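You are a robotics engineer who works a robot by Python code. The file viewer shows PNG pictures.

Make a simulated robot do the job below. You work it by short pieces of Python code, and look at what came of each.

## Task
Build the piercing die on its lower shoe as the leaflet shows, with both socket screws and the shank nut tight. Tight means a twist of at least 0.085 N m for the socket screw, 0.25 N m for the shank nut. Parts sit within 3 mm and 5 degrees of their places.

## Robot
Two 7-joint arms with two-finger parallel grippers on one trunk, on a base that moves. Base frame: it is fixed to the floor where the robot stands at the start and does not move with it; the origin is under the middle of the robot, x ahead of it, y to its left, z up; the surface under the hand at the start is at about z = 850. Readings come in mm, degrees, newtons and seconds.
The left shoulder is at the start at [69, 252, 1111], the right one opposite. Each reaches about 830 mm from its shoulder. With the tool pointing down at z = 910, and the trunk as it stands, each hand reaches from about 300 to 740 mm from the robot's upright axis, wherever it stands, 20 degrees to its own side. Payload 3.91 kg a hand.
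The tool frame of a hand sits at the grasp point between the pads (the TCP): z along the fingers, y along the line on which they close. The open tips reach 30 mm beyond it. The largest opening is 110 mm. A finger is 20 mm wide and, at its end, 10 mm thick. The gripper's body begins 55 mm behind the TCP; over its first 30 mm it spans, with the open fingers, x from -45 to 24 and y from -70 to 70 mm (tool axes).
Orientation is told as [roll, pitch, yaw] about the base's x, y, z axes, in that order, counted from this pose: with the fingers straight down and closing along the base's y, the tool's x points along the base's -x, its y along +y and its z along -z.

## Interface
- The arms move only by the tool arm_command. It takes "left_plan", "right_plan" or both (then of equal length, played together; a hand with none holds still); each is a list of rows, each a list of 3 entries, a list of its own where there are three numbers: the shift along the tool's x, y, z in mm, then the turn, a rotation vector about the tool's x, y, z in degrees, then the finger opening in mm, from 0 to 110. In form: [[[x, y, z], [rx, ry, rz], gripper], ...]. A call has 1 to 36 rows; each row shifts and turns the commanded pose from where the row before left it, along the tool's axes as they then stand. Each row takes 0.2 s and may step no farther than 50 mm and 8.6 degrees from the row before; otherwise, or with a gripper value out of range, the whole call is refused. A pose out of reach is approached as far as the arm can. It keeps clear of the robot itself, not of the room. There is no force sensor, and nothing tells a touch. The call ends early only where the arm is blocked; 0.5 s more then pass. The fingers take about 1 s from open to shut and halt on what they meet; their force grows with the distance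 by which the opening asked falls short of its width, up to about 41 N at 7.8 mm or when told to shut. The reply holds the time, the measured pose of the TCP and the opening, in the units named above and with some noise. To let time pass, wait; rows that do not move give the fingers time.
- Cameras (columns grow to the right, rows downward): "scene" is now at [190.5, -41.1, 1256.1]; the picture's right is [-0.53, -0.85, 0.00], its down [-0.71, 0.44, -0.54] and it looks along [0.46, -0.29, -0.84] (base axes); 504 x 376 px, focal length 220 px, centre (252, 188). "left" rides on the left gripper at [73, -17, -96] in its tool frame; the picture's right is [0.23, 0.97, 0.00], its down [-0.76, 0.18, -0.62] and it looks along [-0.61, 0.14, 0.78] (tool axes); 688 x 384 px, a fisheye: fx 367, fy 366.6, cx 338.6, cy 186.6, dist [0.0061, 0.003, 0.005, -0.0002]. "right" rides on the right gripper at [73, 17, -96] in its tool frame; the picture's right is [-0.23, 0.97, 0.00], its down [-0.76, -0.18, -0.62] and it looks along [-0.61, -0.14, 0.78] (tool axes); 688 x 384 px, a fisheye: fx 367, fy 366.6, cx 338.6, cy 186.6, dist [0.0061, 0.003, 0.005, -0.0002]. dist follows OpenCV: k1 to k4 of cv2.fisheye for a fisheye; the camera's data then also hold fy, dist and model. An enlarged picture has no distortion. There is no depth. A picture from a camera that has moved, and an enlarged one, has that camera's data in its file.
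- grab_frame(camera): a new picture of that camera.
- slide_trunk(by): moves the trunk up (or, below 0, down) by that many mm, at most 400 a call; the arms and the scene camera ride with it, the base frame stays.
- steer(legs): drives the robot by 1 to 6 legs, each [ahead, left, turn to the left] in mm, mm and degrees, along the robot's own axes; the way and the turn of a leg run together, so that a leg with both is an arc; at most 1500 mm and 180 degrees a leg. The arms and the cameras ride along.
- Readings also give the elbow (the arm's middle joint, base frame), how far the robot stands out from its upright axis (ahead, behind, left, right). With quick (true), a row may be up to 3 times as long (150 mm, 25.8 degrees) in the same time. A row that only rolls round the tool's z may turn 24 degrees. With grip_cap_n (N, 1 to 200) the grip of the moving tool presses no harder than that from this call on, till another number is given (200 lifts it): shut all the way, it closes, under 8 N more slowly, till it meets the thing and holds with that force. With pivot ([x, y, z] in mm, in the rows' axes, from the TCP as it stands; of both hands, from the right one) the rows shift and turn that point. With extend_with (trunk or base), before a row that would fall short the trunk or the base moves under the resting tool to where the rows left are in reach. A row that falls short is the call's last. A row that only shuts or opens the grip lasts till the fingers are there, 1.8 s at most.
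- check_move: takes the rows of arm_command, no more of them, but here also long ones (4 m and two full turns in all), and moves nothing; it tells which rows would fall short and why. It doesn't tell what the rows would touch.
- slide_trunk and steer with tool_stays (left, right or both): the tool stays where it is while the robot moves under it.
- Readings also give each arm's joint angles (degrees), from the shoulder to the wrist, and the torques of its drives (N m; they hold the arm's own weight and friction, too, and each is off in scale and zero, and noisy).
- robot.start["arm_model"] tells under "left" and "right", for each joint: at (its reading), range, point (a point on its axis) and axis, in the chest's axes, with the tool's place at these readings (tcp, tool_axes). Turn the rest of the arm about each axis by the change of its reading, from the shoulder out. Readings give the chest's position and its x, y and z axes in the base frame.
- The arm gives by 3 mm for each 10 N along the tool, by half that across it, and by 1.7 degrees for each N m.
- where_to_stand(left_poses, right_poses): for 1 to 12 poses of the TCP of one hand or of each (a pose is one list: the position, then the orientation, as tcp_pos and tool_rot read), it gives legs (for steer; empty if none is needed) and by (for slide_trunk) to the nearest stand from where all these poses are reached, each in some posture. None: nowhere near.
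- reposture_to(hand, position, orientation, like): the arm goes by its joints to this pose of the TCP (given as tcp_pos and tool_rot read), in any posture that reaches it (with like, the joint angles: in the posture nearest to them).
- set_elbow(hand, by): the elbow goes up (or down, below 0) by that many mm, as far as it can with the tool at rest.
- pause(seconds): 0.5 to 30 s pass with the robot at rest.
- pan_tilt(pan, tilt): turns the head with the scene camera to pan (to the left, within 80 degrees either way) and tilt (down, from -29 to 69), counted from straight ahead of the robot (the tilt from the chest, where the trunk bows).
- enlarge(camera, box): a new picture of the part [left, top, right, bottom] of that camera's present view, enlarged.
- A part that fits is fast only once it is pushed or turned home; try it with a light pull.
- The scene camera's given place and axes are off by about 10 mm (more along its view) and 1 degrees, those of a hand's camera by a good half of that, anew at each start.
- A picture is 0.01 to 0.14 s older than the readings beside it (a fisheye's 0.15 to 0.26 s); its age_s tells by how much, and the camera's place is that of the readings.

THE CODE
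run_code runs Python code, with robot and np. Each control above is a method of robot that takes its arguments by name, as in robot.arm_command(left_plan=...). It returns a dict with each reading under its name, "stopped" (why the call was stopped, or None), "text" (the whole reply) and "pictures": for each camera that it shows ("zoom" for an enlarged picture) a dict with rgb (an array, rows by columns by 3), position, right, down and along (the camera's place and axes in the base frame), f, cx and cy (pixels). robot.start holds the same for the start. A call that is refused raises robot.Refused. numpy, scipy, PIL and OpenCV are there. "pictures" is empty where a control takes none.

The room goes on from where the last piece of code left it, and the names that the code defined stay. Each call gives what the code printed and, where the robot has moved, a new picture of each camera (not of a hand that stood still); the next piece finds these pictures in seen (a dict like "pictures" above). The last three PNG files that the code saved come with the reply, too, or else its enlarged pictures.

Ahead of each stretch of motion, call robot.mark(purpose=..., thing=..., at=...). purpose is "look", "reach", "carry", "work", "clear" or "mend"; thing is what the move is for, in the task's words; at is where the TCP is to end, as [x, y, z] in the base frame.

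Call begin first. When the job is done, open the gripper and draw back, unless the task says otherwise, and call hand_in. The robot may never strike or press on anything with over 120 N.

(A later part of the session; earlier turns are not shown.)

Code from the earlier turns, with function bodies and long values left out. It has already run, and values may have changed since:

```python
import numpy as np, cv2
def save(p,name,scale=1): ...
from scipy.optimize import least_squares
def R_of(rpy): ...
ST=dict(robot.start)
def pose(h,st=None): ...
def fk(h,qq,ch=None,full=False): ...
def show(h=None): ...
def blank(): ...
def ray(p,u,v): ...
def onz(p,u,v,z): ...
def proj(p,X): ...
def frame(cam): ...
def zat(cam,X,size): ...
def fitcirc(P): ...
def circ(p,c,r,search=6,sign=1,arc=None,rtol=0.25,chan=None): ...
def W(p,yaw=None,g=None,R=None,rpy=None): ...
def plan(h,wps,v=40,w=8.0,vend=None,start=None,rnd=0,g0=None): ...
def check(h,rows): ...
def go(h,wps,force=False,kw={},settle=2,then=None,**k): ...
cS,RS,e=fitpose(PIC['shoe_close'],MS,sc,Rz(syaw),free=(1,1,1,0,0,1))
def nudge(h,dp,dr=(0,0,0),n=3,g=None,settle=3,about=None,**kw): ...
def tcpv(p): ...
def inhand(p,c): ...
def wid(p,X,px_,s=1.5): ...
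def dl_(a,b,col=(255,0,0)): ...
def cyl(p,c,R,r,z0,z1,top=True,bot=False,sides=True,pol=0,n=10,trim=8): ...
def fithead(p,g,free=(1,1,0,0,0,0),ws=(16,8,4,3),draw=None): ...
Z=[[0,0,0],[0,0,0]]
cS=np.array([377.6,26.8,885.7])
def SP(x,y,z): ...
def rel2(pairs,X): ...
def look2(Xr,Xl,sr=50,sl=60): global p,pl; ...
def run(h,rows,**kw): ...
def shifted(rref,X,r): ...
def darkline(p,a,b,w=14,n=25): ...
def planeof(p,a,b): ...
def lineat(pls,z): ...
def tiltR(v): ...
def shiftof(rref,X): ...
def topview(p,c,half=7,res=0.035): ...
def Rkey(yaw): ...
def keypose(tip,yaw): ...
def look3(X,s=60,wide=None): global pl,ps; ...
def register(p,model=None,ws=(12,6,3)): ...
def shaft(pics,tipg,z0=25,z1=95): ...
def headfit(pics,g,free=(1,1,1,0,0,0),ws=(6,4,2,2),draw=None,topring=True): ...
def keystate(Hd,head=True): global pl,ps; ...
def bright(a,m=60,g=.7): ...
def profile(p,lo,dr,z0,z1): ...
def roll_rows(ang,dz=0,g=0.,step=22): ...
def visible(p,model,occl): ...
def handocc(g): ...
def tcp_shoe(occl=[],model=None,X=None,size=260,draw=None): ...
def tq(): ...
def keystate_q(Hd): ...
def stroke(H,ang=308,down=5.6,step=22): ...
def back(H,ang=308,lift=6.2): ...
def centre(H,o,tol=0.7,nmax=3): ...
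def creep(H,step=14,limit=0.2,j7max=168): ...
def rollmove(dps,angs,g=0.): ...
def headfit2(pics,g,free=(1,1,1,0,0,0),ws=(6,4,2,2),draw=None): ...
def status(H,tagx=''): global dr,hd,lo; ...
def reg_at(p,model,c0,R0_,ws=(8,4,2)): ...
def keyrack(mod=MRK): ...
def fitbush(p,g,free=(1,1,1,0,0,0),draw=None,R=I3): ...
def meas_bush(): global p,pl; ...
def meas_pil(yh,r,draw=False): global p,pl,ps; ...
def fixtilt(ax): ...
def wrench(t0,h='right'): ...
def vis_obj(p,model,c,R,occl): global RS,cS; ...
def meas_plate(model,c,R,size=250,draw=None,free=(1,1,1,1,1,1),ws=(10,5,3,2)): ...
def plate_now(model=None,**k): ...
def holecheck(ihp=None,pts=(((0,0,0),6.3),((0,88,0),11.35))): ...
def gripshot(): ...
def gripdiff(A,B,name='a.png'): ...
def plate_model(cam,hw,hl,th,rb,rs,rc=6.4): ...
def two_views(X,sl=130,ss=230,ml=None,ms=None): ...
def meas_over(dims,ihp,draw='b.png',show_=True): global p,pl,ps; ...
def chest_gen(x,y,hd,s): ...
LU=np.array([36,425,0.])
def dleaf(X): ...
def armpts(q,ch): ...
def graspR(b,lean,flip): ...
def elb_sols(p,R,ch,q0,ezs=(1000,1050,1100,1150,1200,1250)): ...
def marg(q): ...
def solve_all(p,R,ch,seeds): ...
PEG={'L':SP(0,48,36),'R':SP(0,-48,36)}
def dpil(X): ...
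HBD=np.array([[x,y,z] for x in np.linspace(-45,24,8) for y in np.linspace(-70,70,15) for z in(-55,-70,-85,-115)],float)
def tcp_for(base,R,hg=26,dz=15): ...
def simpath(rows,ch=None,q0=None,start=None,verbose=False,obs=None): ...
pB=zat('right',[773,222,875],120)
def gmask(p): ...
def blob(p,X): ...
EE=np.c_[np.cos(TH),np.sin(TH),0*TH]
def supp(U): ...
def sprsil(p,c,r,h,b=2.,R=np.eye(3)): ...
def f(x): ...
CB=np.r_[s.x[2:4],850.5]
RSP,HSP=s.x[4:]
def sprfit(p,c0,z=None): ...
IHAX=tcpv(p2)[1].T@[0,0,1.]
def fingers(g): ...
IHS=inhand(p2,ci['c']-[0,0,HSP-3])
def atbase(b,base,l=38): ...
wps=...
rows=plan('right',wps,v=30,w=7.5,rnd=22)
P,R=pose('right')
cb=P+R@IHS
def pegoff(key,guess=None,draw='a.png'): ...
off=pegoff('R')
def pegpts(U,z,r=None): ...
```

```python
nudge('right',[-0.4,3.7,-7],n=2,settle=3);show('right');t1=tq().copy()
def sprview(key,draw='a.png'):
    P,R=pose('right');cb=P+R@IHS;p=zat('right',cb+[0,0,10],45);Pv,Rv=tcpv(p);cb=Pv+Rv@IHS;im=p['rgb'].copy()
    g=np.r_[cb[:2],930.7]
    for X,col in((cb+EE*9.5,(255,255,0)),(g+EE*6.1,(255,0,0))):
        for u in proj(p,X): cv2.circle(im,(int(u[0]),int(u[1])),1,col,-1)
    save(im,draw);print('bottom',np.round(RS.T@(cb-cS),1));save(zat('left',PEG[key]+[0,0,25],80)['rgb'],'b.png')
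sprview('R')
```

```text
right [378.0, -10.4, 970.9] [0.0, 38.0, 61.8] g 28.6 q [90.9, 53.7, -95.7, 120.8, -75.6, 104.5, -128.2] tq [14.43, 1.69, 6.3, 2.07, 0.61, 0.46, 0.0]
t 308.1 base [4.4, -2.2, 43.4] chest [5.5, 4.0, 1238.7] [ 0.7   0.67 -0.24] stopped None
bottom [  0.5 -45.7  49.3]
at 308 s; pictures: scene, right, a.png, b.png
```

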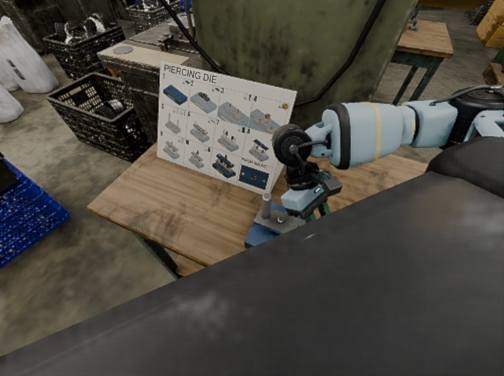

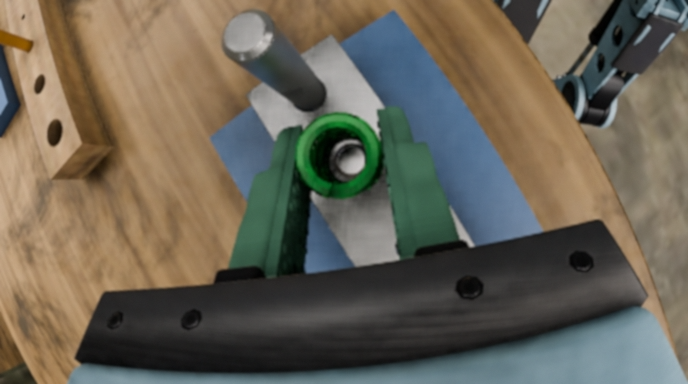

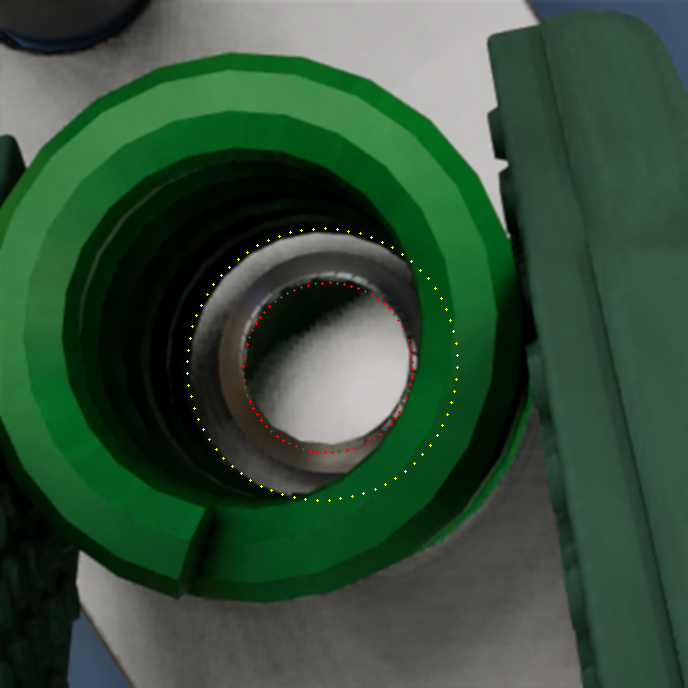

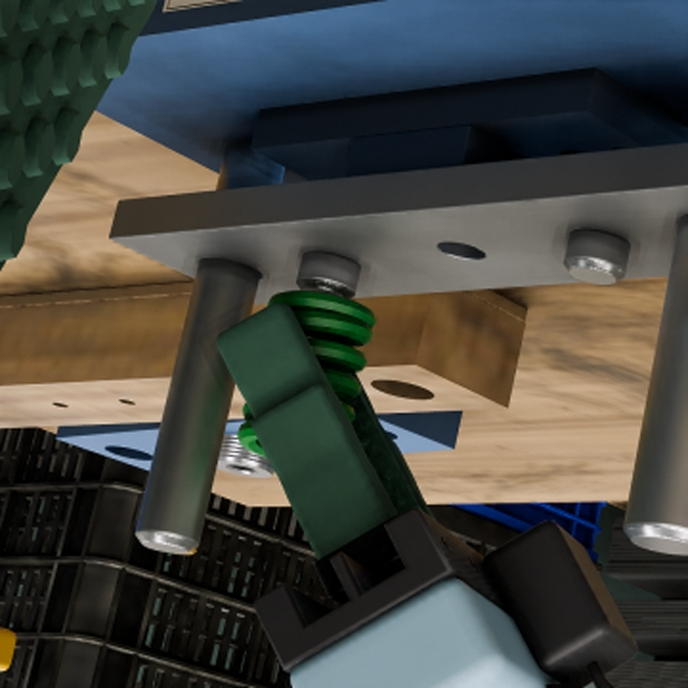

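```python
nudge('right',[0,-0.3,-12.5],n=3,settle=1);print(pose('right')[0],np.round(wrench(t1),1))
for i in range(2):
    if wrench(t1)[2]>2.5: break
    nudge('right',[0,0,-1.8],n=1,settle=1);print(pose('right')[0],np.round(wrench(t1),1))
sprview('R')
```

```text
[377.2 -10.9 960.6] [ 0.5 -0.6  2.2 -0.   0.1 -0. ]
[377.1 -10.9 960.5] [ 0.2 -2.8  7.8  0.3 -0.1 -0.1]
bottom [  1.1 -45.6  36.5]
at 310 s; pictures: scene, right, a.png, b.png
```

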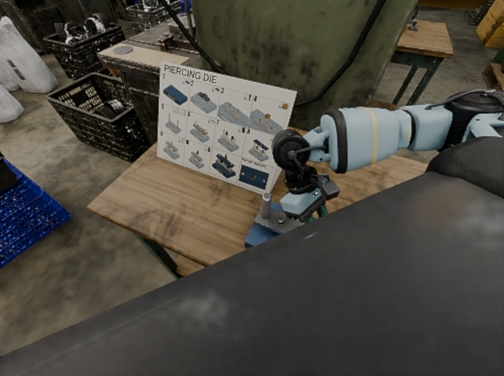

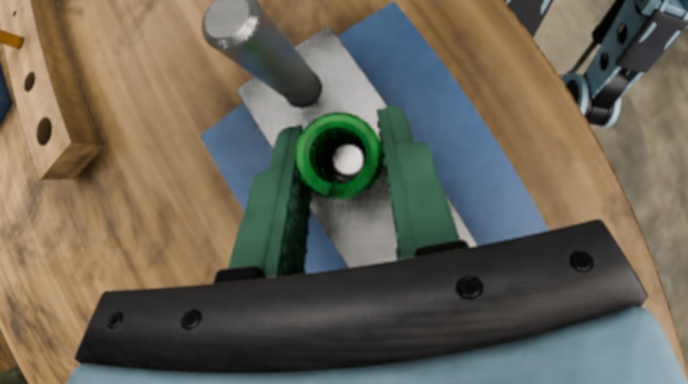

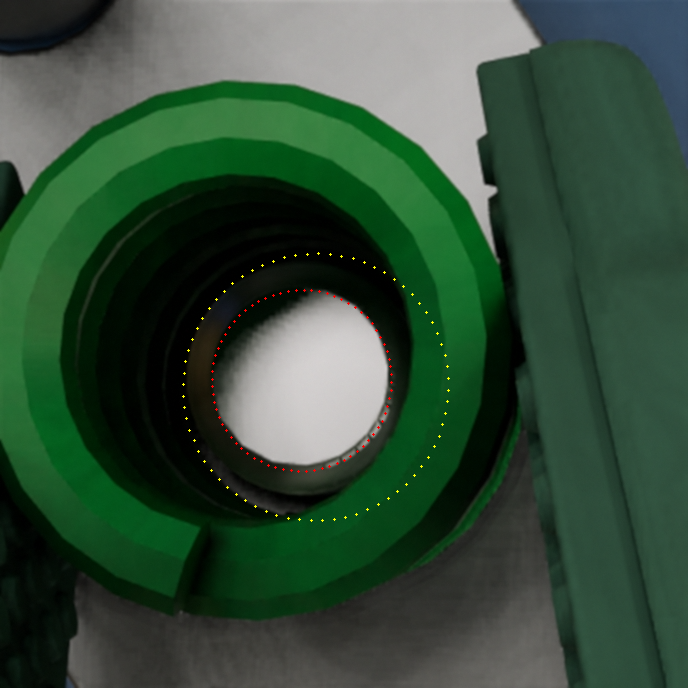

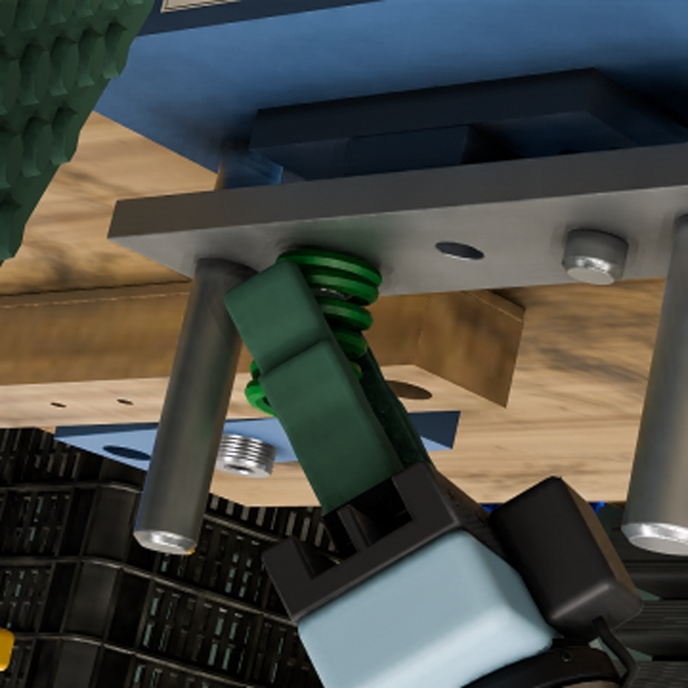

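```python
P,R=pose('right')
RBg=graspR(70,40,1);GB=tcp_for(CB,RBg,27,15);preB=GB-RBg[:,2]*35+[0,0,20];print(GB,preB)
wps=[W(P+[2,4,50],R=R,g=40),W([440,-20,1012],R=graspR(218,32,1),g=46),W([545,-25,1015],R=graspR(165,30,1),g=52),W([690,30,990],R=graspR(100,36,1),g=52),W([738,120,955],R=graspR(75,40,1),g=52),W(preB,R=RBg,g=52)]
rows=plan('right',wps,v=32,w=8,rnd=22,g0=40);q_,st_=simpath(rows,verbose=True);print(check('right',rows))
simpath(plan('right',[W(GB,R=RBg,g=44)],v=20,start=st_,g0=52),q0=q_,start=st_,verbose=True);blank()
```

```text
[754.75 203.45 888.99] [747.06 182.31 935.8 ]
[378. -10. 976.] [  91.   54.  -95.  121.  -75.  105. -128.] [ 523. -196. 1183.] [  1. 130.  14.  96.  10.]
[ 381.   -8. 1003.] [  94.   54.  -94.  122.  -71.  107. -127.] [ 524. -198. 1195.] [  1. 137.  17. 123.   8.]
[ 396.  -11. 1011.] [  95.   58.  -92.  121.  -70.  106. -125.] [ 522. -218. 1201.] [  1. 139.  25. 130.   9.]
[ 416.  -15. 1011.] [  95.   62.  -92.  119.  -70.  104. -124.] [ 518. -240. 1205.] [  1. 130.  35. 130.  11.]
[ 435.  -19. 1012.] [  95.   65.  -91.  117.  -70.  102. -123.] [ 513. -260. 1209.] [  1. 119.  45. 131.  13.]
[ 451.  -21. 1012.] [  95.   67.  -90.  114.  -69.  101. -121.] [ 509. -272. 1211.] [  1. 110.  59. 131.  14.]
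[ 467.  -21. 1013.] [  95.   69.  -90.  111.  -68.   99. -118.] [ 506. -282. 1212.] [  1. 104.  74. 131.  16.]
[ 482.  -22. 1013.] [  95.   71.  -90.  108.  -67.   97. -115.] [ 503. -291. 1214.] [  1.  89.  88. 132.  18.]
[ 498.  -23. 1014.] [  95.   72.  -89.  106.  -66.   95. -112.] [ 499. -298. 1215.] [  1.  81. 100. 132.  20.]
[ 513.  -23. 1014.] [  95.   74.  -89.  104.  -65.   93. -108.] [ 496. -306. 1216.] [  1.  84. 112. 133.  22.]
[ 529.  -24. 1015.] [  95.   75.  -89.  101.  -64.   91. -104.] [ 493. -312. 1217.] [  1.  93. 123. 133.  24.]
[ 544.  -24. 1014.] [  95.   76.  -89.   99.  -64.   88. -101.] [ 491. -317. 1218.] [  1.  97. 134. 133.  27.]
[ 561.  -19. 1012.] [ 94.  76. -89.  96. -62.  85. -97.] [ 491. -317. 1217.] [  1.  91. 148. 131.  30.]
[ 579.  -12. 1009.] [ 94.  76. -89.  93. -61.  82. -93.] [ 491. -316. 1216.] [  1.  86. 164. 127.  33.]
[ 596.   -6. 1006.] [ 93.  75. -89.  90. -60.  78. -89.] [ 492. -314. 1214.] [  1.  88. 181. 124.  37.]
[ 613.    1. 1003.] [ 93.  75. -89.  88. -59.  75. -85.] [ 493. -312. 1213.] [  1.  83. 200. 122.  40.]
[ 631.    8. 1000.] [ 92.  74. -89.  86. -59.  71. -80.] [ 494. -310. 1212.] [  1.  72. 210. 119.  44.]
[648.  14. 997.] [ 92.  74. -89.  84. -59.  67. -75.] [ 495. -307. 1210.] [  1.  71. 215. 116.  48.]
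[666.  21. 994.] [ 92.  73. -89.  82. -59.  63. -70.] [ 497. -303. 1209.] [  1.  78. 213. 113.  52.]
[683.  28. 991.] [ 92.  72. -89.  80. -60.  59. -63.] [ 499. -299. 1207.] [  1.  77. 212. 110.  56.]
[698.  46. 984.] [ 91.  70. -90.  79. -61.  53. -56.] [ 503. -287. 1203.] [  1.  69. 207. 103.  57.]
[712.  72. 974.] [ 91.  67. -91.  77. -64.  47. -48.] [ 509. -269. 1198.] [  1.  65. 200.  93.  56.]
[726.  98. 964.] [ 91.  63. -93.  74. -68.  41. -39.] [ 515. -247. 1193.] [  1.  63. 191.  83.  54.]
[738. 125. 954.] [ 91.  58. -95.  71. -72.  36. -30.] [ 520. -223. 1189.] [  1.  51. 182.  74.  52.]
[743. 154. 944.] [ 91.  53. -96.  66. -73.  34. -26.] [ 523. -193. 1183.] [  1.  41. 169.  65.  51.]
[746. 173. 939.] [ 91.  49. -97.  63. -74.  34. -23.] [ 524. -172. 1180.] [  1.  43. 161.  59.  50.]
[747. 182. 936.] [ 91.  48. -97.  61. -75.  33. -22.] [ 523. -162. 1178.] [  1.  37. 157.  56.  50.]
rows 27 ok True leaf 37 pil 14 table 56 margin 8 q [ 91.  48. -97.  61. -75.  33. -22.]
every row is in reach
[750. 189. 920.] [ 89.  45. -96.  57. -73.  33. -25.] [ 521. -149. 1167.] [  1.  41. 147.  40.  51.]
[752. 196. 904.] [ 87.  42. -95.  52. -71.  32. -28.] [ 517. -135. 1156.] [  1.  43. 134.  25.  50.]
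[755. 203. 889.] [ 85.  39. -93.  47. -69.  33. -33.] [ 512. -119. 1144.] [  1.  45. 121.   9.  45.]
rows 3 ok True leaf 41 pil 121 table 9 margin 45 q [ 85.  39. -93.  47. -69.  33. -33.]
at 310 s; pictures: scene, z.png
```

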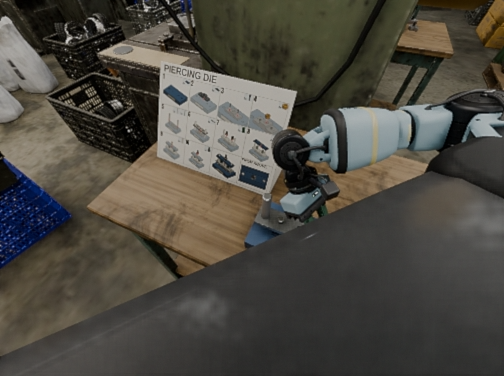

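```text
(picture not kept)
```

```python
RBg=graspR(77,40,1);GB=tcp_for(CB,RBg,27,15);preB=GB-RBg[:,2]*35+[0,0,20]
robot.mark(purpose="clear",thing="first spring",at=[380,-7,1010])
run('right',[[list(R.T@[0,0,1.8]),[0,0,0],0.],Z+[40.],Z+[40.]]);show('right')
if ST['right_grip_width']>38:
    P,R=pose('right')
    wps=[W(P+[2,4,50],R=R,g=40),W([440,-20,1012],R=graspR(218,32,1),g=46),W([545,-25,1015],R=graspR(165,30,1),g=52),W([695,28,990],R=graspR(102,36,1),g=52),W([745,120,955],R=graspR(80,40,1),g=52),W(preB,R=RBg,g=52)]
    simpath(plan('right',wps,v=32,w=8,rnd=22))
    robot.mark(purpose="reach",thing="second spring",at=[float(v) for v in np.round(GB)])
    go('right',wps,v=32,w=8,rnd=22,settle=3);show('right');print(ST['right_elbow'])
    p1=zat('right',CB+[0,0,30],70);zat('left',PEG['R']+[0,30,25],140);zat('scene',[680,120,1020],350)
```

```text
right [378.1, -12.9, 959.2] [0.1, 37.8, 62.4] g 40.5 q [89.6, 53.4, -96.3, 120.2, -77.4, 103.8, -129.1] tq [13.29, 1.51, 6.22, 1.82, 0.55, 0.39, 0.0]
t 310.4 base [4.4, -2.2, 43.4] chest [6.4, 4.9, 1238.9] [ 0.7   0.67 -0.24] stopped None
rows 27 ok True leaf 51 pil 13 table 56 margin 8 q [ 90.  46. -93.  55. -65.  38. -39.]
right [750.4, 182.2, 936.6] [0.0, 40.2, -103.2] g 51.6 q [90.6, 46.0, -95.4, 54.9, -63.6, 37.7, -39.4] tq [19.96, 2.65, 6.12, 0.31, 0.26, -0.65, 0.03]
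t 316.5 base [4.4, -2.2, 43.4] chest [5.0, 4.5, 1239.0] [ 0.7   0.67 -0.24] stopped None
[519.6, -150.9, 1174.8]
at 317 s; pictures: scene, right, 922_zoom.png, 924_zoom.png, 926_zoom.png
```

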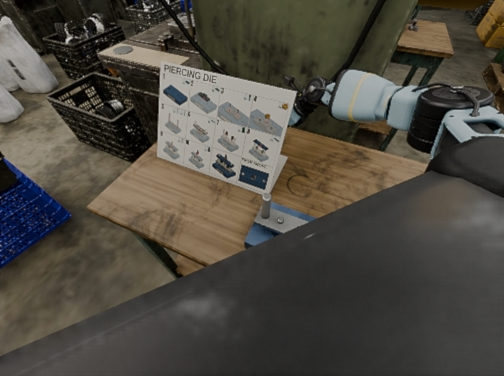

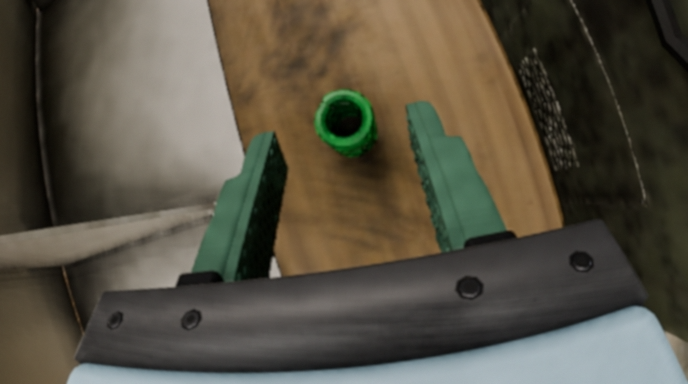

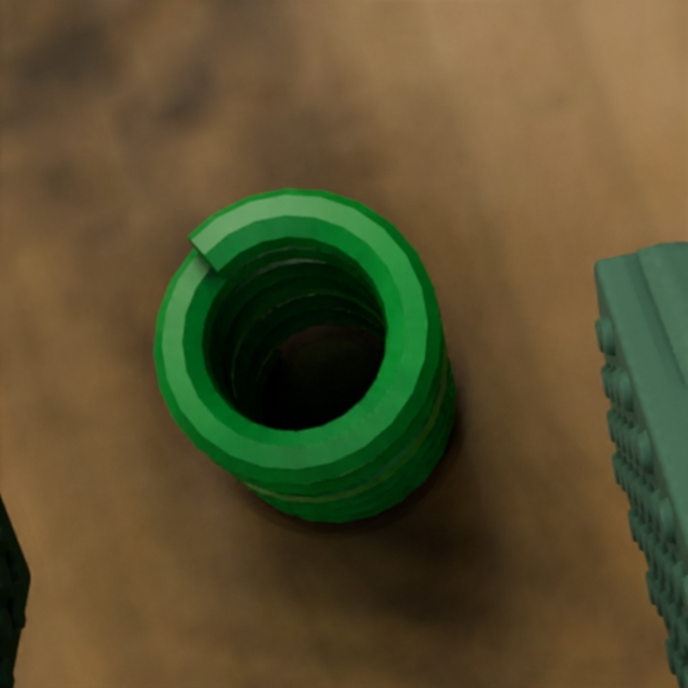

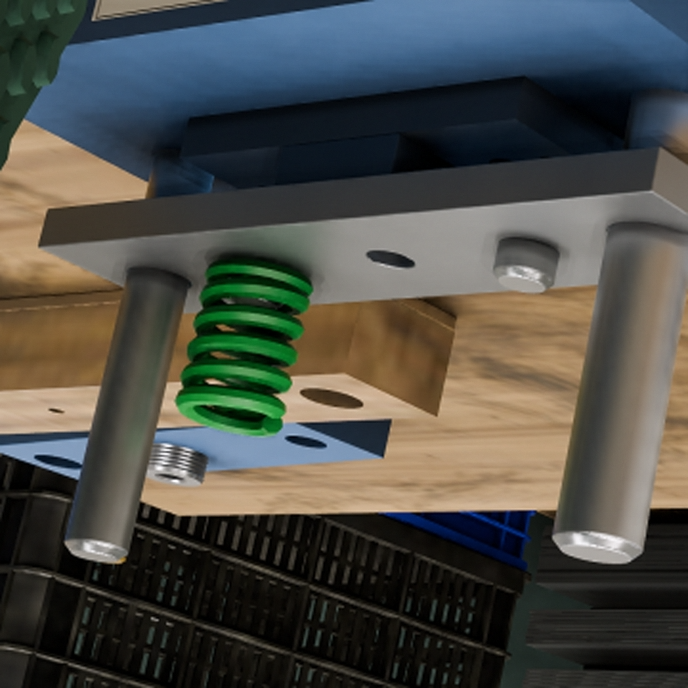

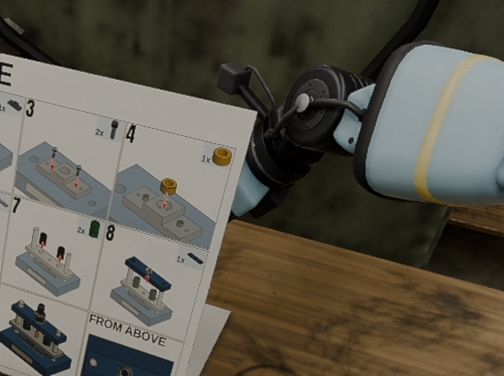

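```python
c,e=sprfit(p1,CB,1);ci=circ(p1,c+[0,0,HSP-3],9.5,search=1,sign=1,rtol=0.1);print(c,e,ci['c'],ci['r'])
CB2=np.r_[(c[:2]+ci['c'][:2])/2,850.5]
f_=frame('right');print('gusset tip',onz(f_,215,207,853),onz(pB,95,388,853))
o,d=ray(f_,2,250);tip=onz(f_,215,207,853);n=LU/np.linalg.norm(LU);X=o+d*((tip-o)@n)/(d@n);print('gusset edge',X)
GB=tcp_for(CB2,RBg,27,15);E=tip+(X-tip)*np.linspace(0,1.3,60)[:,None]
H=np.r_[GB+HBD@RBg.T,GB+fingers(52)@RBg.T];print('clearance',np.linalg.norm(H[:,None]-E[None],axis=2).min(),GB)
blank()
```

```text
[757.05 212.6  850.5 ] 1.472822722136442 [756.88 213.19 890.73] 9.5222315010837
gusset tip [660.52 206.47 853.  ] [680.03 202.31 853.  ]
gusset edge [604.96 211.18 969.32]
clearance 55.237014095076056 [754.8  203.5  888.99]
at 317 s; pictures: z.png
```

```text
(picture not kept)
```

```python
P,R=pose('right');d=GB-tcpv(p1)[0]
go('right',[W(P+d+[0,0.5,0.5],R=R,g=44)],v=18,settle=2);show('right')
p2=zat('right',CB2+[0,0,35],70);c,e=sprfit(p2,CB2,1);ih=inhand(p2,c+[0,0,27]);print(c,e,ih)
if abs(ih[1])<2.5 and abs(ih[0])<4:
    run('right',[[[0,float(ih[1])*0.6,0],[0,0,0],36.],Z+[0.],Z+[0.]]);show('right')
    p2=zat('right',CB2+[0,0,35],70);ci=circ(p2,c+[0,0,HSP-3],9.5,search=1.2,sign=1,rtol=0.1);print(ci)
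    IHS=inhand(p2,ci['c']-[0,0,HSP-3]);IHAX=tcpv(p2)[1].T@[0,0,1.];print(IHS,IHAX)
```

```text
right [755.0, 203.3, 888.0] [-0.2, 40.1, -103.1] g 44.3 q [84.1, 36.5, -90.4, 39.2, -59.1, 38.6, -49.8] tq [21.59, 3.25, 4.77, 0.36, 0.36, -0.51, 0.03]
t 318.1 base [4.4, -2.2, 43.4] chest [5.0, 4.5, 1239.0] [ 0.7   0.67 -0.24] stopped None
[757.46 213.55 850.5 ] 1.2693611109035032 [ 0.71  0.01 15.15]
right [755.0, 203.3, 888.1] [-0.2, 40.1, -103.1] g 27.2 q [84.1, 36.5, -90.4, 39.2, -59.1, 38.6, -49.8] tq [21.27, 2.45, 4.84, 0.13, 0.35, -0.54, 0.01]
t 319.3 base [4.4, -2.2, 43.4] chest [5.0, 4.5, 1239.0] [ 0.7   0.67 -0.24] stopped None
{'c': array([757.22, 214.03, 890.73]), 'r': np.float64(9.473278403412296), 'rms': 0.13357823433611243, 'n': np.float64(0.8611111111111112), 'con': 3.3186368279887217, 'd': array([-0.  , -0.09,  1.  ])}
[-16.39  -0.34  36.18] [ 0.64  0.   -0.77]
at 319 s; pictures: scene, right, 931_zoom.png, 934_zoom.png
```

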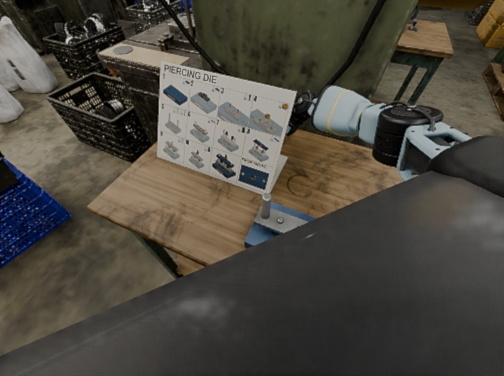

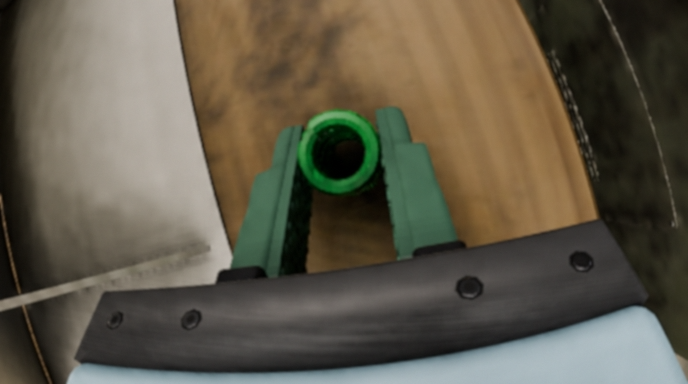

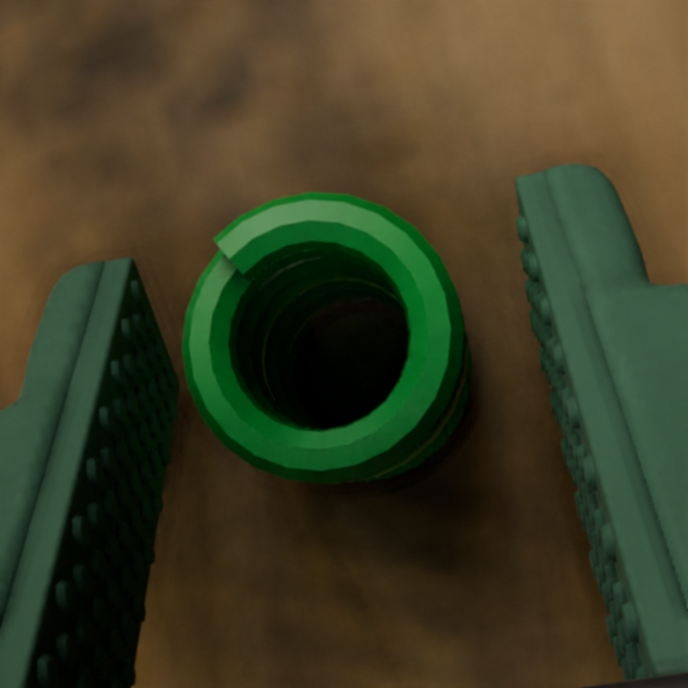

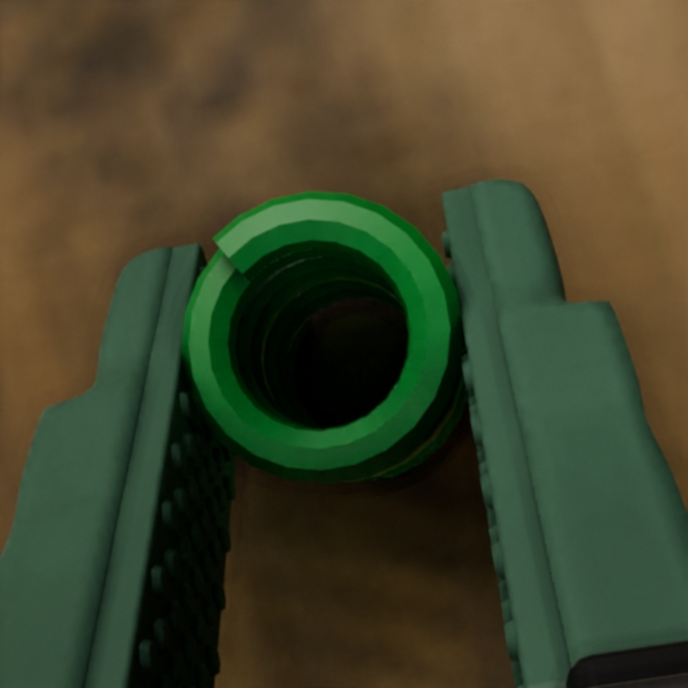

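```python
def dspr(X,keys=('R',)):
    o=[]
    for k in keys:
        c=PEG[k];dr=np.hypot(X[:,0]-c[0],X[:,1]-c[1])-14.3;dz=X[:,2]-c[2]-43.5;o.append(np.where(dz<0,dr,np.where(dr<0,dz,np.hypot(dr,dz))))
    return np.min(o,0)
P,R=pose('right')
for b in(98,105,112):
    wps=[W(P+[-2,-18,50],R=R,g=0),atbase(80,[742,120,925],40),atbase(92,[690,35,955],40),atbase(b,[520,30,975],40),atbase(b,PEG['L']+[45,-8,40],40),atbase(b,PEG['L']+[0,0,22],40)]
    rows=plan('right',wps,v=28,w=7,rnd=20);print(b);q_,st_=simpath(rows,verbose=(b==105));print(check('right',rows))
    k=atbase(b,PEG['L'],40);H=np.r_[k['p']+HBD@k['R'].T];print('final: spring A clr %.1f pil body %.1f fingers %.1f'%(dspr(H).min(),dpil(H).min(),dpil(k['p']+fingers(38)@k['R'].T).min()))
blank()
```

```text
98
rows 22 ok True leaf 50 pil 12 table 21 margin 0 q [  87.   81.  -99.  144. -124.   38.   18.]
every row is in reach
final: spring A clr 8.0 pil body 16.5 fingers 14.0
105
[754. 199. 901.] [ 86.  39. -92.  44. -60.  38. -47.] [ 512. -118. 1147.] [  1.  54. 123.  21.  42.]
[753. 189. 926.] [ 89.  43. -94.  51. -62.  38. -42.] [ 519. -139. 1165.] [  1.  52. 142.  46.  49.]
[751. 171. 943.] [ 91.  48. -95.  57. -64.  39. -40.] [ 522. -165. 1177.] [  1.  51. 157.  63.  52.]
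[746. 145. 951.] [ 91.  53. -95.  62. -64.  39. -40.] [ 522. -193. 1184.] [  1.  50. 170.  72.  52.]
[742. 120. 960.] [ 92.  58. -95.  67. -64.  40. -41.] [ 520. -219. 1190.] [  1.  60. 181.  80.  52.]
[733.  96. 968.] [ 92.  62. -94.  72. -63.  42. -44.] [ 515. -245. 1196.] [  1.  67. 191.  88.  53.]
[719.  74. 976.] [ 92.  67. -93.  76. -62.  44. -47.] [ 509. -269. 1200.] [  1.  73. 201.  96.  54.]
[707.  52. 984.] [ 92.  71. -93.  80. -61.  46. -51.] [ 501. -291. 1205.] [  1.  76. 209. 104.  54.]
[692.  31. 991.] [ 92.  75. -92.  84. -59.  48. -54.] [ 492. -312. 1210.] [  1.  86. 216. 111.  55.]
[669.  24. 996.] [ 92.  78. -92.  89. -60.  48. -54.] [ 484. -328. 1213.] [  1.  88. 222. 116.  55.]
[642.  23. 999.] [ 93.  80. -93.  96. -62.  47. -52.] [ 477. -340. 1217.] [  1.  89. 201. 119.  48.]
[ 616.   22. 1002.] [ 93.  83. -93. 101. -64.  47. -50.] [ 470. -351. 1219.] [  1.  84. 178. 122.  43.]
[ 588.   22. 1005.] [ 93.  85. -93. 107. -66.  46. -48.] [ 463. -361. 1221.] [  1.  85. 154. 126.  37.]
[ 561.   21. 1009.] [ 93.  87. -93. 112. -67.  46. -46.] [ 456. -370. 1223.] [  1.  85. 130. 129.  32.]
[ 534.   20. 1012.] [ 93.  88. -93. 117. -69.  45. -44.] [ 451. -377. 1225.] [  1.  93. 107. 132.  27.]
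[ 509.   25. 1011.] [ 93.  89. -94. 122. -73.  44. -40.] [ 449. -379. 1225.] [  1. 100.  84. 131.  22.]
[ 484.   35. 1008.] [ 92.  88. -94. 127. -79.  42. -33.] [ 451. -376. 1224.] [  1. 107.  59. 128.  17.]
[ 458.   45. 1004.] [ 92.  87. -95. 131. -86.  40. -25.] [ 455. -371. 1222.] [  1. 115.  38. 124.  13.]
[ 434.   54. 1000.] [ 91.  85. -96. 135. -93.  39. -16.] [ 461. -364. 1218.] [  1. 123.  26. 120.   9.]
[409.  60. 991.] [  90.   83.  -97.  138. -102.   37.   -7.] [ 466. -356. 1214.] [  1. 134.  21. 112.   6.]
[392.  63. 985.] [  88.   82.  -98.  140. -109.   37.   -1.] [ 470. -350. 1210.] [  1. 142.  14. 105.   4.]
[385.  64. 982.] [  88.   81.  -99.  141. -112.   37.    2.] [ 472. -346. 1208.] [  1. 146.  11. 102.   3.]
rows 22 ok True leaf 50 pil 11 table 21 margin 3 q [  88.   81.  -99.  141. -112.   37.    2.]
every row is in reach
final: spring A clr 8.0 pil body 15.8 fingers 11.1
112
rows 22 ok True leaf 50 pil 10 table 21 margin 6 q [  88.   81.  -98.  138. -100.   37.  -14.]
every row is in reach
final: spring A clr 8.0 pil body 12.8 fingers 8.5
at 319 s; pictures: scene, z.png
```

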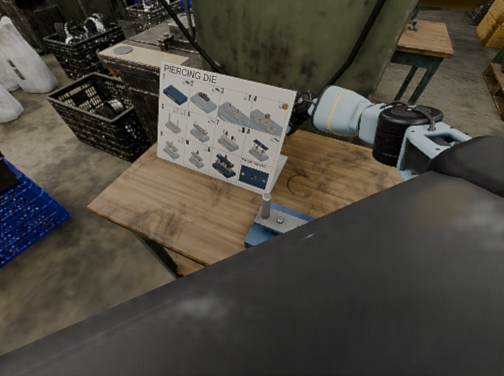

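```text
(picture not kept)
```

```python
b=105
wps=[W(P+[-2,-18,50],R=R,g=0),atbase(80,[742,120,925],40),atbase(92,[690,35,955],40),atbase(b,[520,30,975],40),atbase(b,PEG['L']+[45,-8,42],40),atbase(b,PEG['L']+[0,-1,24],40)]
robot.mark(purpose="carry",thing="second spring",at=[float(v) for v in np.round(atbase(b,PEG['L'],40)['p'])])
go('right',wps,v=28,w=7,rnd=20,settle=3);show('right');print(ST['right_elbow'])
sprview('L')
```

```text
right [384.0, 66.3, 982.4] [0.1, 39.8, -75.3] g 27.2 q [91.2, 80.9, -100.9, 141.7, -112.9, 37.4, 3.9] tq [7.89, 1.8, 5.77, 2.87, -0.01, -0.9, 0.03]
t 324.5 base [4.4, -2.2, 43.4] chest [5.3, 6.9, 1235.4] [ 0.7   0.67 -0.25] stopped None
[476.7, -340.3, 1206.6]
bottom [ 0.1 50.3 59.3]
at 325 s; pictures: scene, right, a.png, b.png
```

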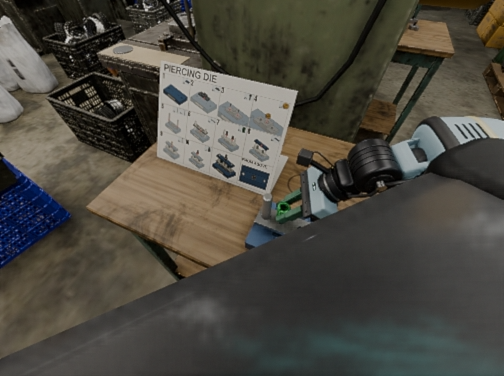

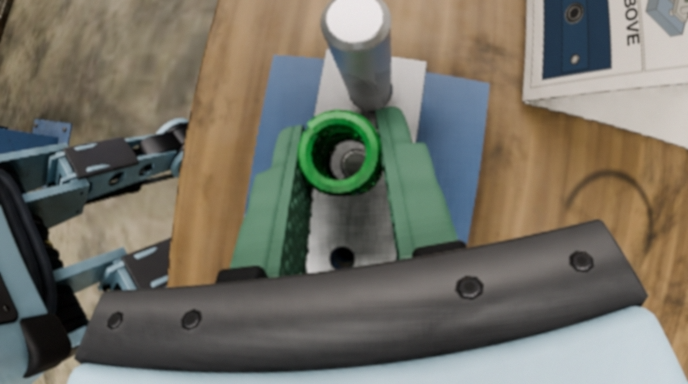

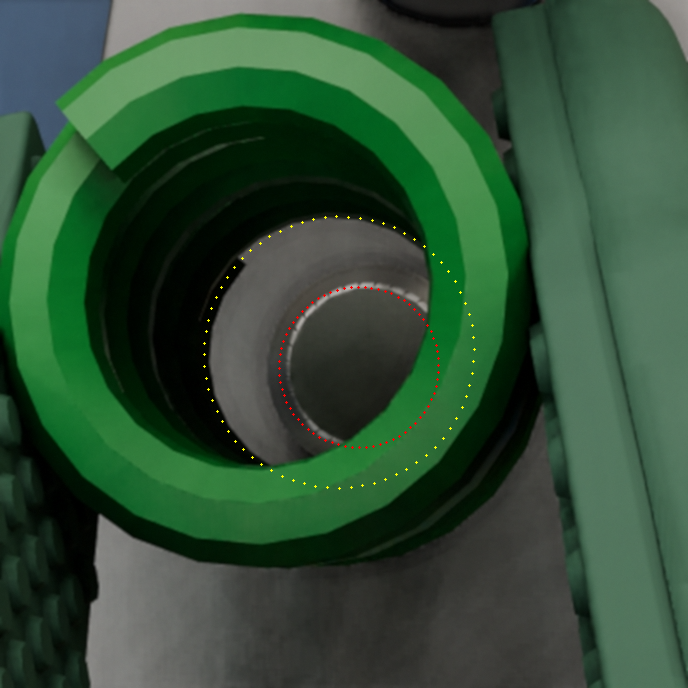

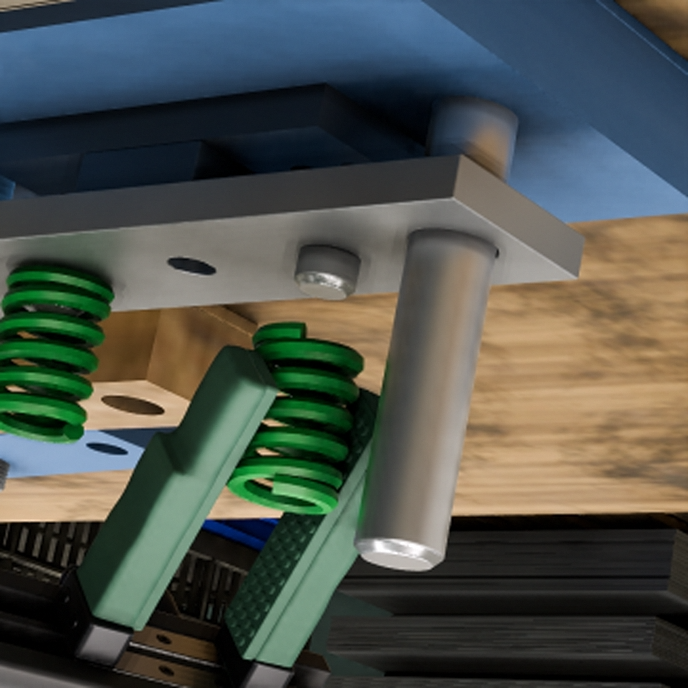

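```python
a=pegpts([(288,365),(298,322),(330,293),(370,285),(415,297),(300,410),(335,441)],930.7)
t1=tq().copy()
nudge('right',[float(a[0]),float(a[1]),-12],n=2,settle=0);nudge('right',[0,0,-9],n=2,settle=1);print(pose('right')[0],np.round(wrench(t1),1))
for i in range(3):
    if wrench(t1)[2]>2.5: break
    nudge('right',[0,0,-1.8],n=1,settle=1);print(pose('right')[0],np.round(wrench(t1),1))
sprview('L');save(zat('left',SP(0,0,70),160)['rgb'],'b.png')
```

```text
[382.66  77.08] 6.23 [0.7  0.19]
[383.7  65.4 960.2] [-1.3  3.3 -2.3 -0.1 -0.2 -0.2]
[383.6  65.5 960. ] [-1.8  4.6  0.6 -0.4 -0.3 -0.3]
[383.7  65.4 959.9] [-0.7  5.   2.1  0.  -0.1 -0.3]
[383.7  65.4 959.9] [-0.2  2.9  7.3  0.3 -0.1 -0.3]
bottom [-0.1 48.8 36.8]
at 328 s; pictures: scene, right, a.png, b.png
```

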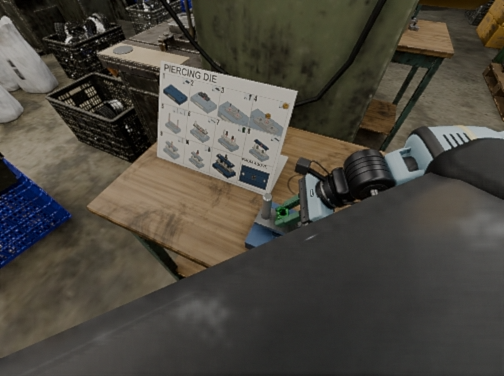

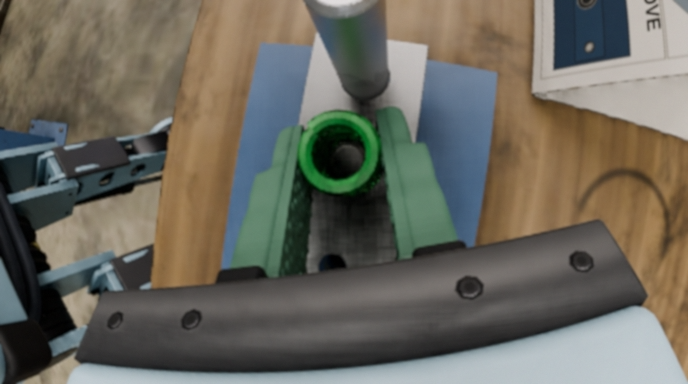

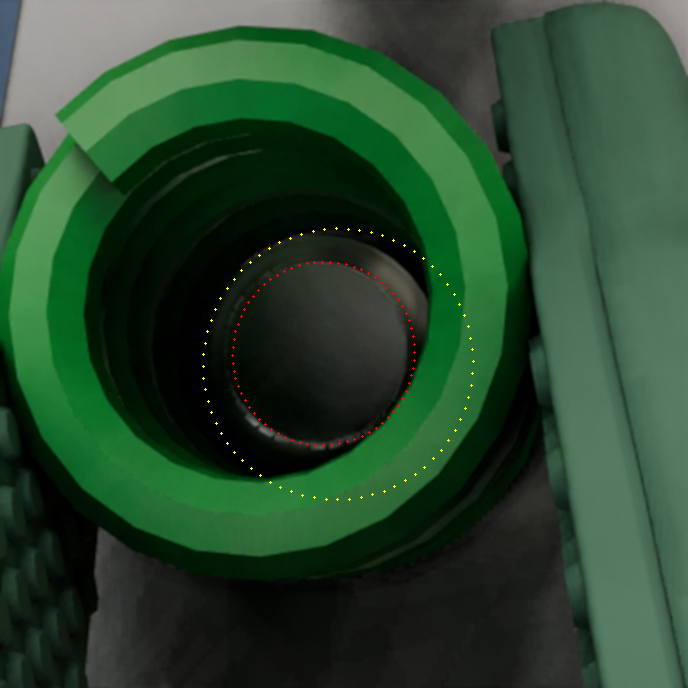

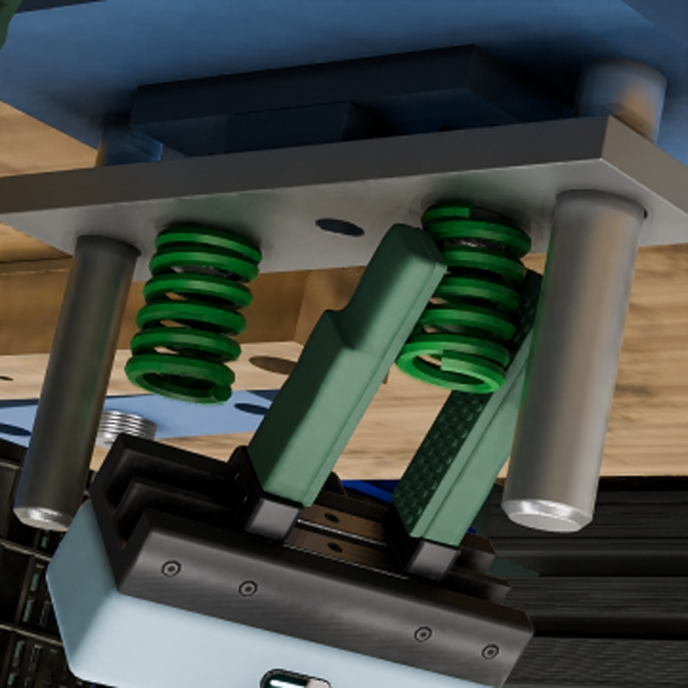

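```python
P,R=pose('right')
wps=[W(P+[2,1,50],R=graspR(105,38,1),g=40),W([415,55,1042],R=graspR(95,24,1),g=52),W([470,0,1062],R=graspR(55,0,1),g=72)]
rows=plan('right',wps,v=28,w=8,rnd=14,g0=40);simpath(rows,verbose=True);t=check('right',rows);print(t)
if 'every row' in t:
    robot.mark(purpose="clear",thing="second spring",at=[470,0,1062])
    run('right',[[list(R.T@[0,0,2.8]),[0,0,0],0.],Z+[40.],Z+[40.]]);show('right')
    if ST['right_grip_width']>38:
        go('right',wps,v=28,w=8,rnd=14,settle=0);show('right');zat('left',SP(0,0,60),170)
```

```text
[384.  66. 973.] [  90.   80. -101.  141. -114.   37.    4.] [ 474. -342. 1205.] [  1. 133.  10.  93.   3.]
[385.  66. 999.] [  93.   81.  -99.  142. -108.   41.    2.] [ 473. -344. 1212.] [  1. 144.  11. 119.   2.]
[ 393.   63. 1018.] [  97.   81.  -96.  143. -104.   49.    5.] [ 475. -341. 1218.] [  1. 146.  21. 137.   1.]
[ 406.   58. 1032.] [ 101.   79.  -94.  142. -101.   58.   11.] [ 481. -332. 1224.] [  1. 141.  27. 150.   2.]
[ 418.   52. 1043.] [103.  77. -92. 141. -98.  66.  16.] [ 486. -323. 1229.] [  1. 137.  36. 160.   3.]
[ 426.   44. 1046.] [105.  77. -92. 140. -97.  71.  21.] [ 487. -322. 1232.] [  1. 135.  43. 163.   4.]
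[ 435.   35. 1049.] [106.  77. -92. 139. -95.  75.  26.] [ 488. -319. 1234.] [  1. 137.  51. 166.   5.]
[ 444.   26. 1053.] [107.  76. -92. 137. -93.  80.  31.] [ 490. -316. 1236.] [  1. 141.  60. 169.   7.]
[ 453.   17. 1056.] [108.  75. -91. 135. -91.  84.  36.] [ 491. -313. 1238.] [  1. 137.  69. 173.   9.]
[ 462.    8. 1059.] [109.  75. -92. 133. -89.  88.  41.] [ 493. -310. 1240.] [  1. 127.  79. 177.  11.]
[ 467.    3. 1061.] [109.  74. -92. 131. -87.  90.  44.] [ 494. -308. 1241.] [  1. 122.  86. 180.  13.]
[ 470.   -0. 1062.] [109.  74. -92. 131. -87.  92.  45.] [ 494. -308. 1242.] [  1. 121.  90. 182.  13.]
rows 12 ok True leaf 121 pil 10 table 93 margin 1 q [109.  74. -92. 131. -87.  92.  45.]
every row is in reach
right [384.0, 66.5, 958.8] [-0.1, 40.1, -75.3] g 40.4 q [87.5, 79.7, -102.1, 139.5, -117.5, 34.3, 4.6] tq [8.47, 2.21, 5.57, 3.05, -0.01, -0.7, 0.03]
t 328.4 base [4.4, -2.2, 43.4] chest [5.1, 5.8, 1236.5] [ 0.7   0.67 -0.25] stopped None
right [470.2, 0.8, 1063.1] [0.3, 0.0, -124.9] g 72.2 q [107.2, 73.8, -89.9, 130.5, -87.4, 92.1, 45.2] tq [11.1, -1.13, 6.57, -0.11, 0.13, 0.01, 0.05]
t 331.3 base [4.4, -2.2, 43.4] chest [4.5, 4.8, 1237.3] [ 0.7   0.67 -0.24] stopped None
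at 331 s; pictures: scene, right, 964_zoom.png
```

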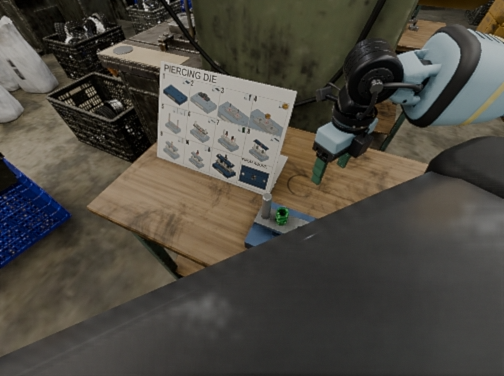

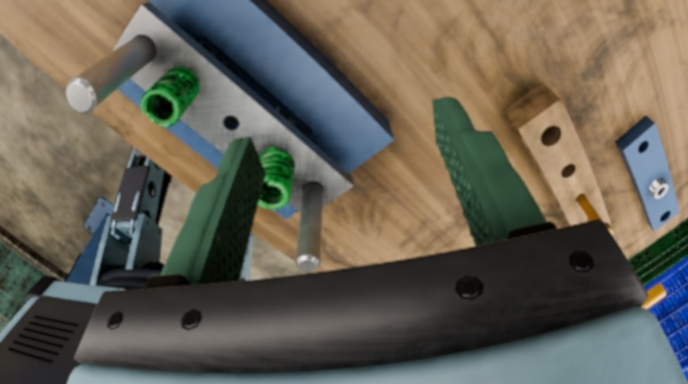

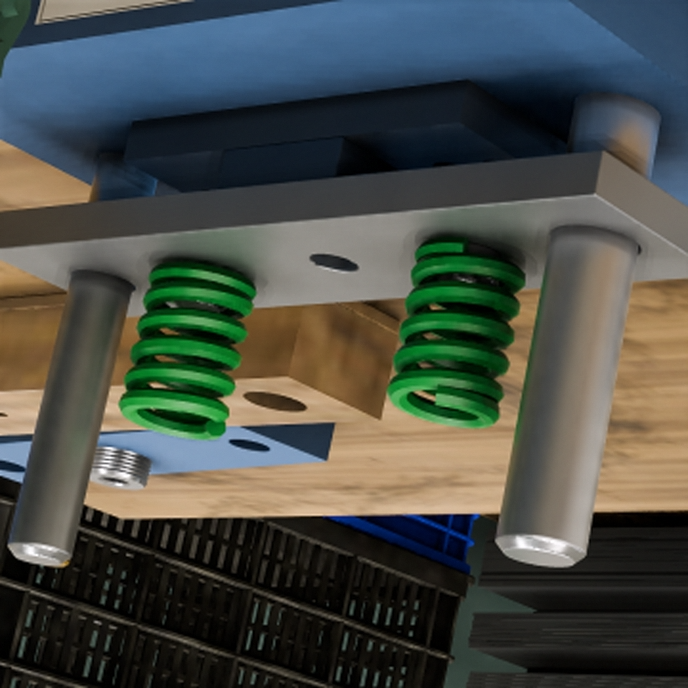

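```python
for hd in(8,11,14,18):
    ch=chest_gen(2,0,hd,1);print('heading',hd)
    for nm,p_,yaw,q7 in(('plate',[646,-415,883],90,130),('plate up',[646,-415,1060],90,130),('shoe',[378,27,1050],-95,15),('punch',[540,-302,960],-95,-30),('nut',[277,-354,890],-100,-90),('nut up',[277,-354,1000],-100,-90)):
        o=solve_all(np.array(p_,float),R_of([0,0,yaw]),ch,[np.array([90,50,-80,70,-95,85,q7],float)])
        print('  ',nm,[(np.round(q).tolist(),np.round(fk('right',q,ch,True)[2][3]).tolist()) for q in o])
a=zat('scene',[570,230,930],260);save(cv2.resize(a['rgb'],None,fx=2,fy=2,interpolation=cv2.INTER_CUBIC),'a.png')
b=zat('right',[600,-420,900],300);save(b['rgb'],'b.png')
```

```text
heading 8
   plate [([85.0, 40.0, -81.0, 33.0, -95.0, 76.0, 91.0], [348.0, -392.0, 1149.0])]
   plate up [([101.0, 47.0, -80.0, 48.0, -97.0, 95.0, 98.0], [338.0, -428.0, 1227.0])]
   shoe [([98.0, 20.0, -82.0, 110.0, -93.0, 97.0, 13.0], [392.0, -279.0, 1202.0])]
   punch [([88.0, 59.0, -82.0, 92.0, -98.0, 85.0, -44.0], [290.0, -480.0, 1183.0])]
   nut [([68.0, 94.0, -91.0, 138.0, -118.0, 64.0, -21.0], [115.0, -571.0, 1228.0])]
   nut up []
heading 11
   plate [([84.0, 47.0, -81.0, 42.0, -95.0, 76.0, 95.0], [347.0, -412.0, 1151.0])]
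   plate up [([101.0, 54.0, -79.0, 53.0, -96.0, 95.0, 100.0], [339.0, -441.0, 1225.0])]
   shoe [([98.0, 23.0, -82.0, 113.0, -93.0, 98.0, 16.0], [404.0, -278.0, 1201.0])]
   punch [([87.0, 64.0, -82.0, 95.0, -98.0, 84.0, -43.0], [294.0, -485.0, 1187.0])]
   nut [([66.0, 98.0, -93.0, 139.0, -120.0, 61.0, -20.0], [124.0, -568.0, 1242.0])]
   nut up []
heading 14
   plate [([82.0, 54.0, -81.0, 48.0, -94.0, 75.0, 98.0], [348.0, -426.0, 1155.0])]
   plate up [([100.0, 60.0, -79.0, 58.0, -96.0, 95.0, 102.0], [340.0, -450.0, 1224.0])]
   shoe [([97.0, 27.0, -81.0, 116.0, -93.0, 98.0, 18.0], [416.0, -277.0, 1201.0])]
   punch [([86.0, 69.0, -82.0, 98.0, -97.0, 83.0, -42.0], [298.0, -489.0, 1192.0])]
   nut [([65.0, 102.0, -95.0, 141.0, -121.0, 58.0, -18.0], [134.0, -563.0, 1257.0])]
   nut up []
heading 18
   plate [([80.0, 62.0, -81.0, 54.0, -92.0, 73.0, 100.0], [351.0, -439.0, 1161.0])]
   plate up [([98.0, 68.0, -77.0, 64.0, -95.0, 95.0, 104.0], [342.0, -460.0, 1223.0])]
   shoe [([97.0, 31.0, -81.0, 120.0, -93.0, 98.0, 21.0], [432.0, -274.0, 1201.0])]
   punch [([85.0, 76.0, -81.0, 102.0, -97.0, 81.0, -41.0], [303.0, -493.0, 1200.0])]
   nut [([64.0, 108.0, -99.0, 142.0, -124.0, 54.0, -17.0], [149.0, -555.0, 1276.0])]
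   nut up []
at 331 s; pictures: a.png, b.png
```

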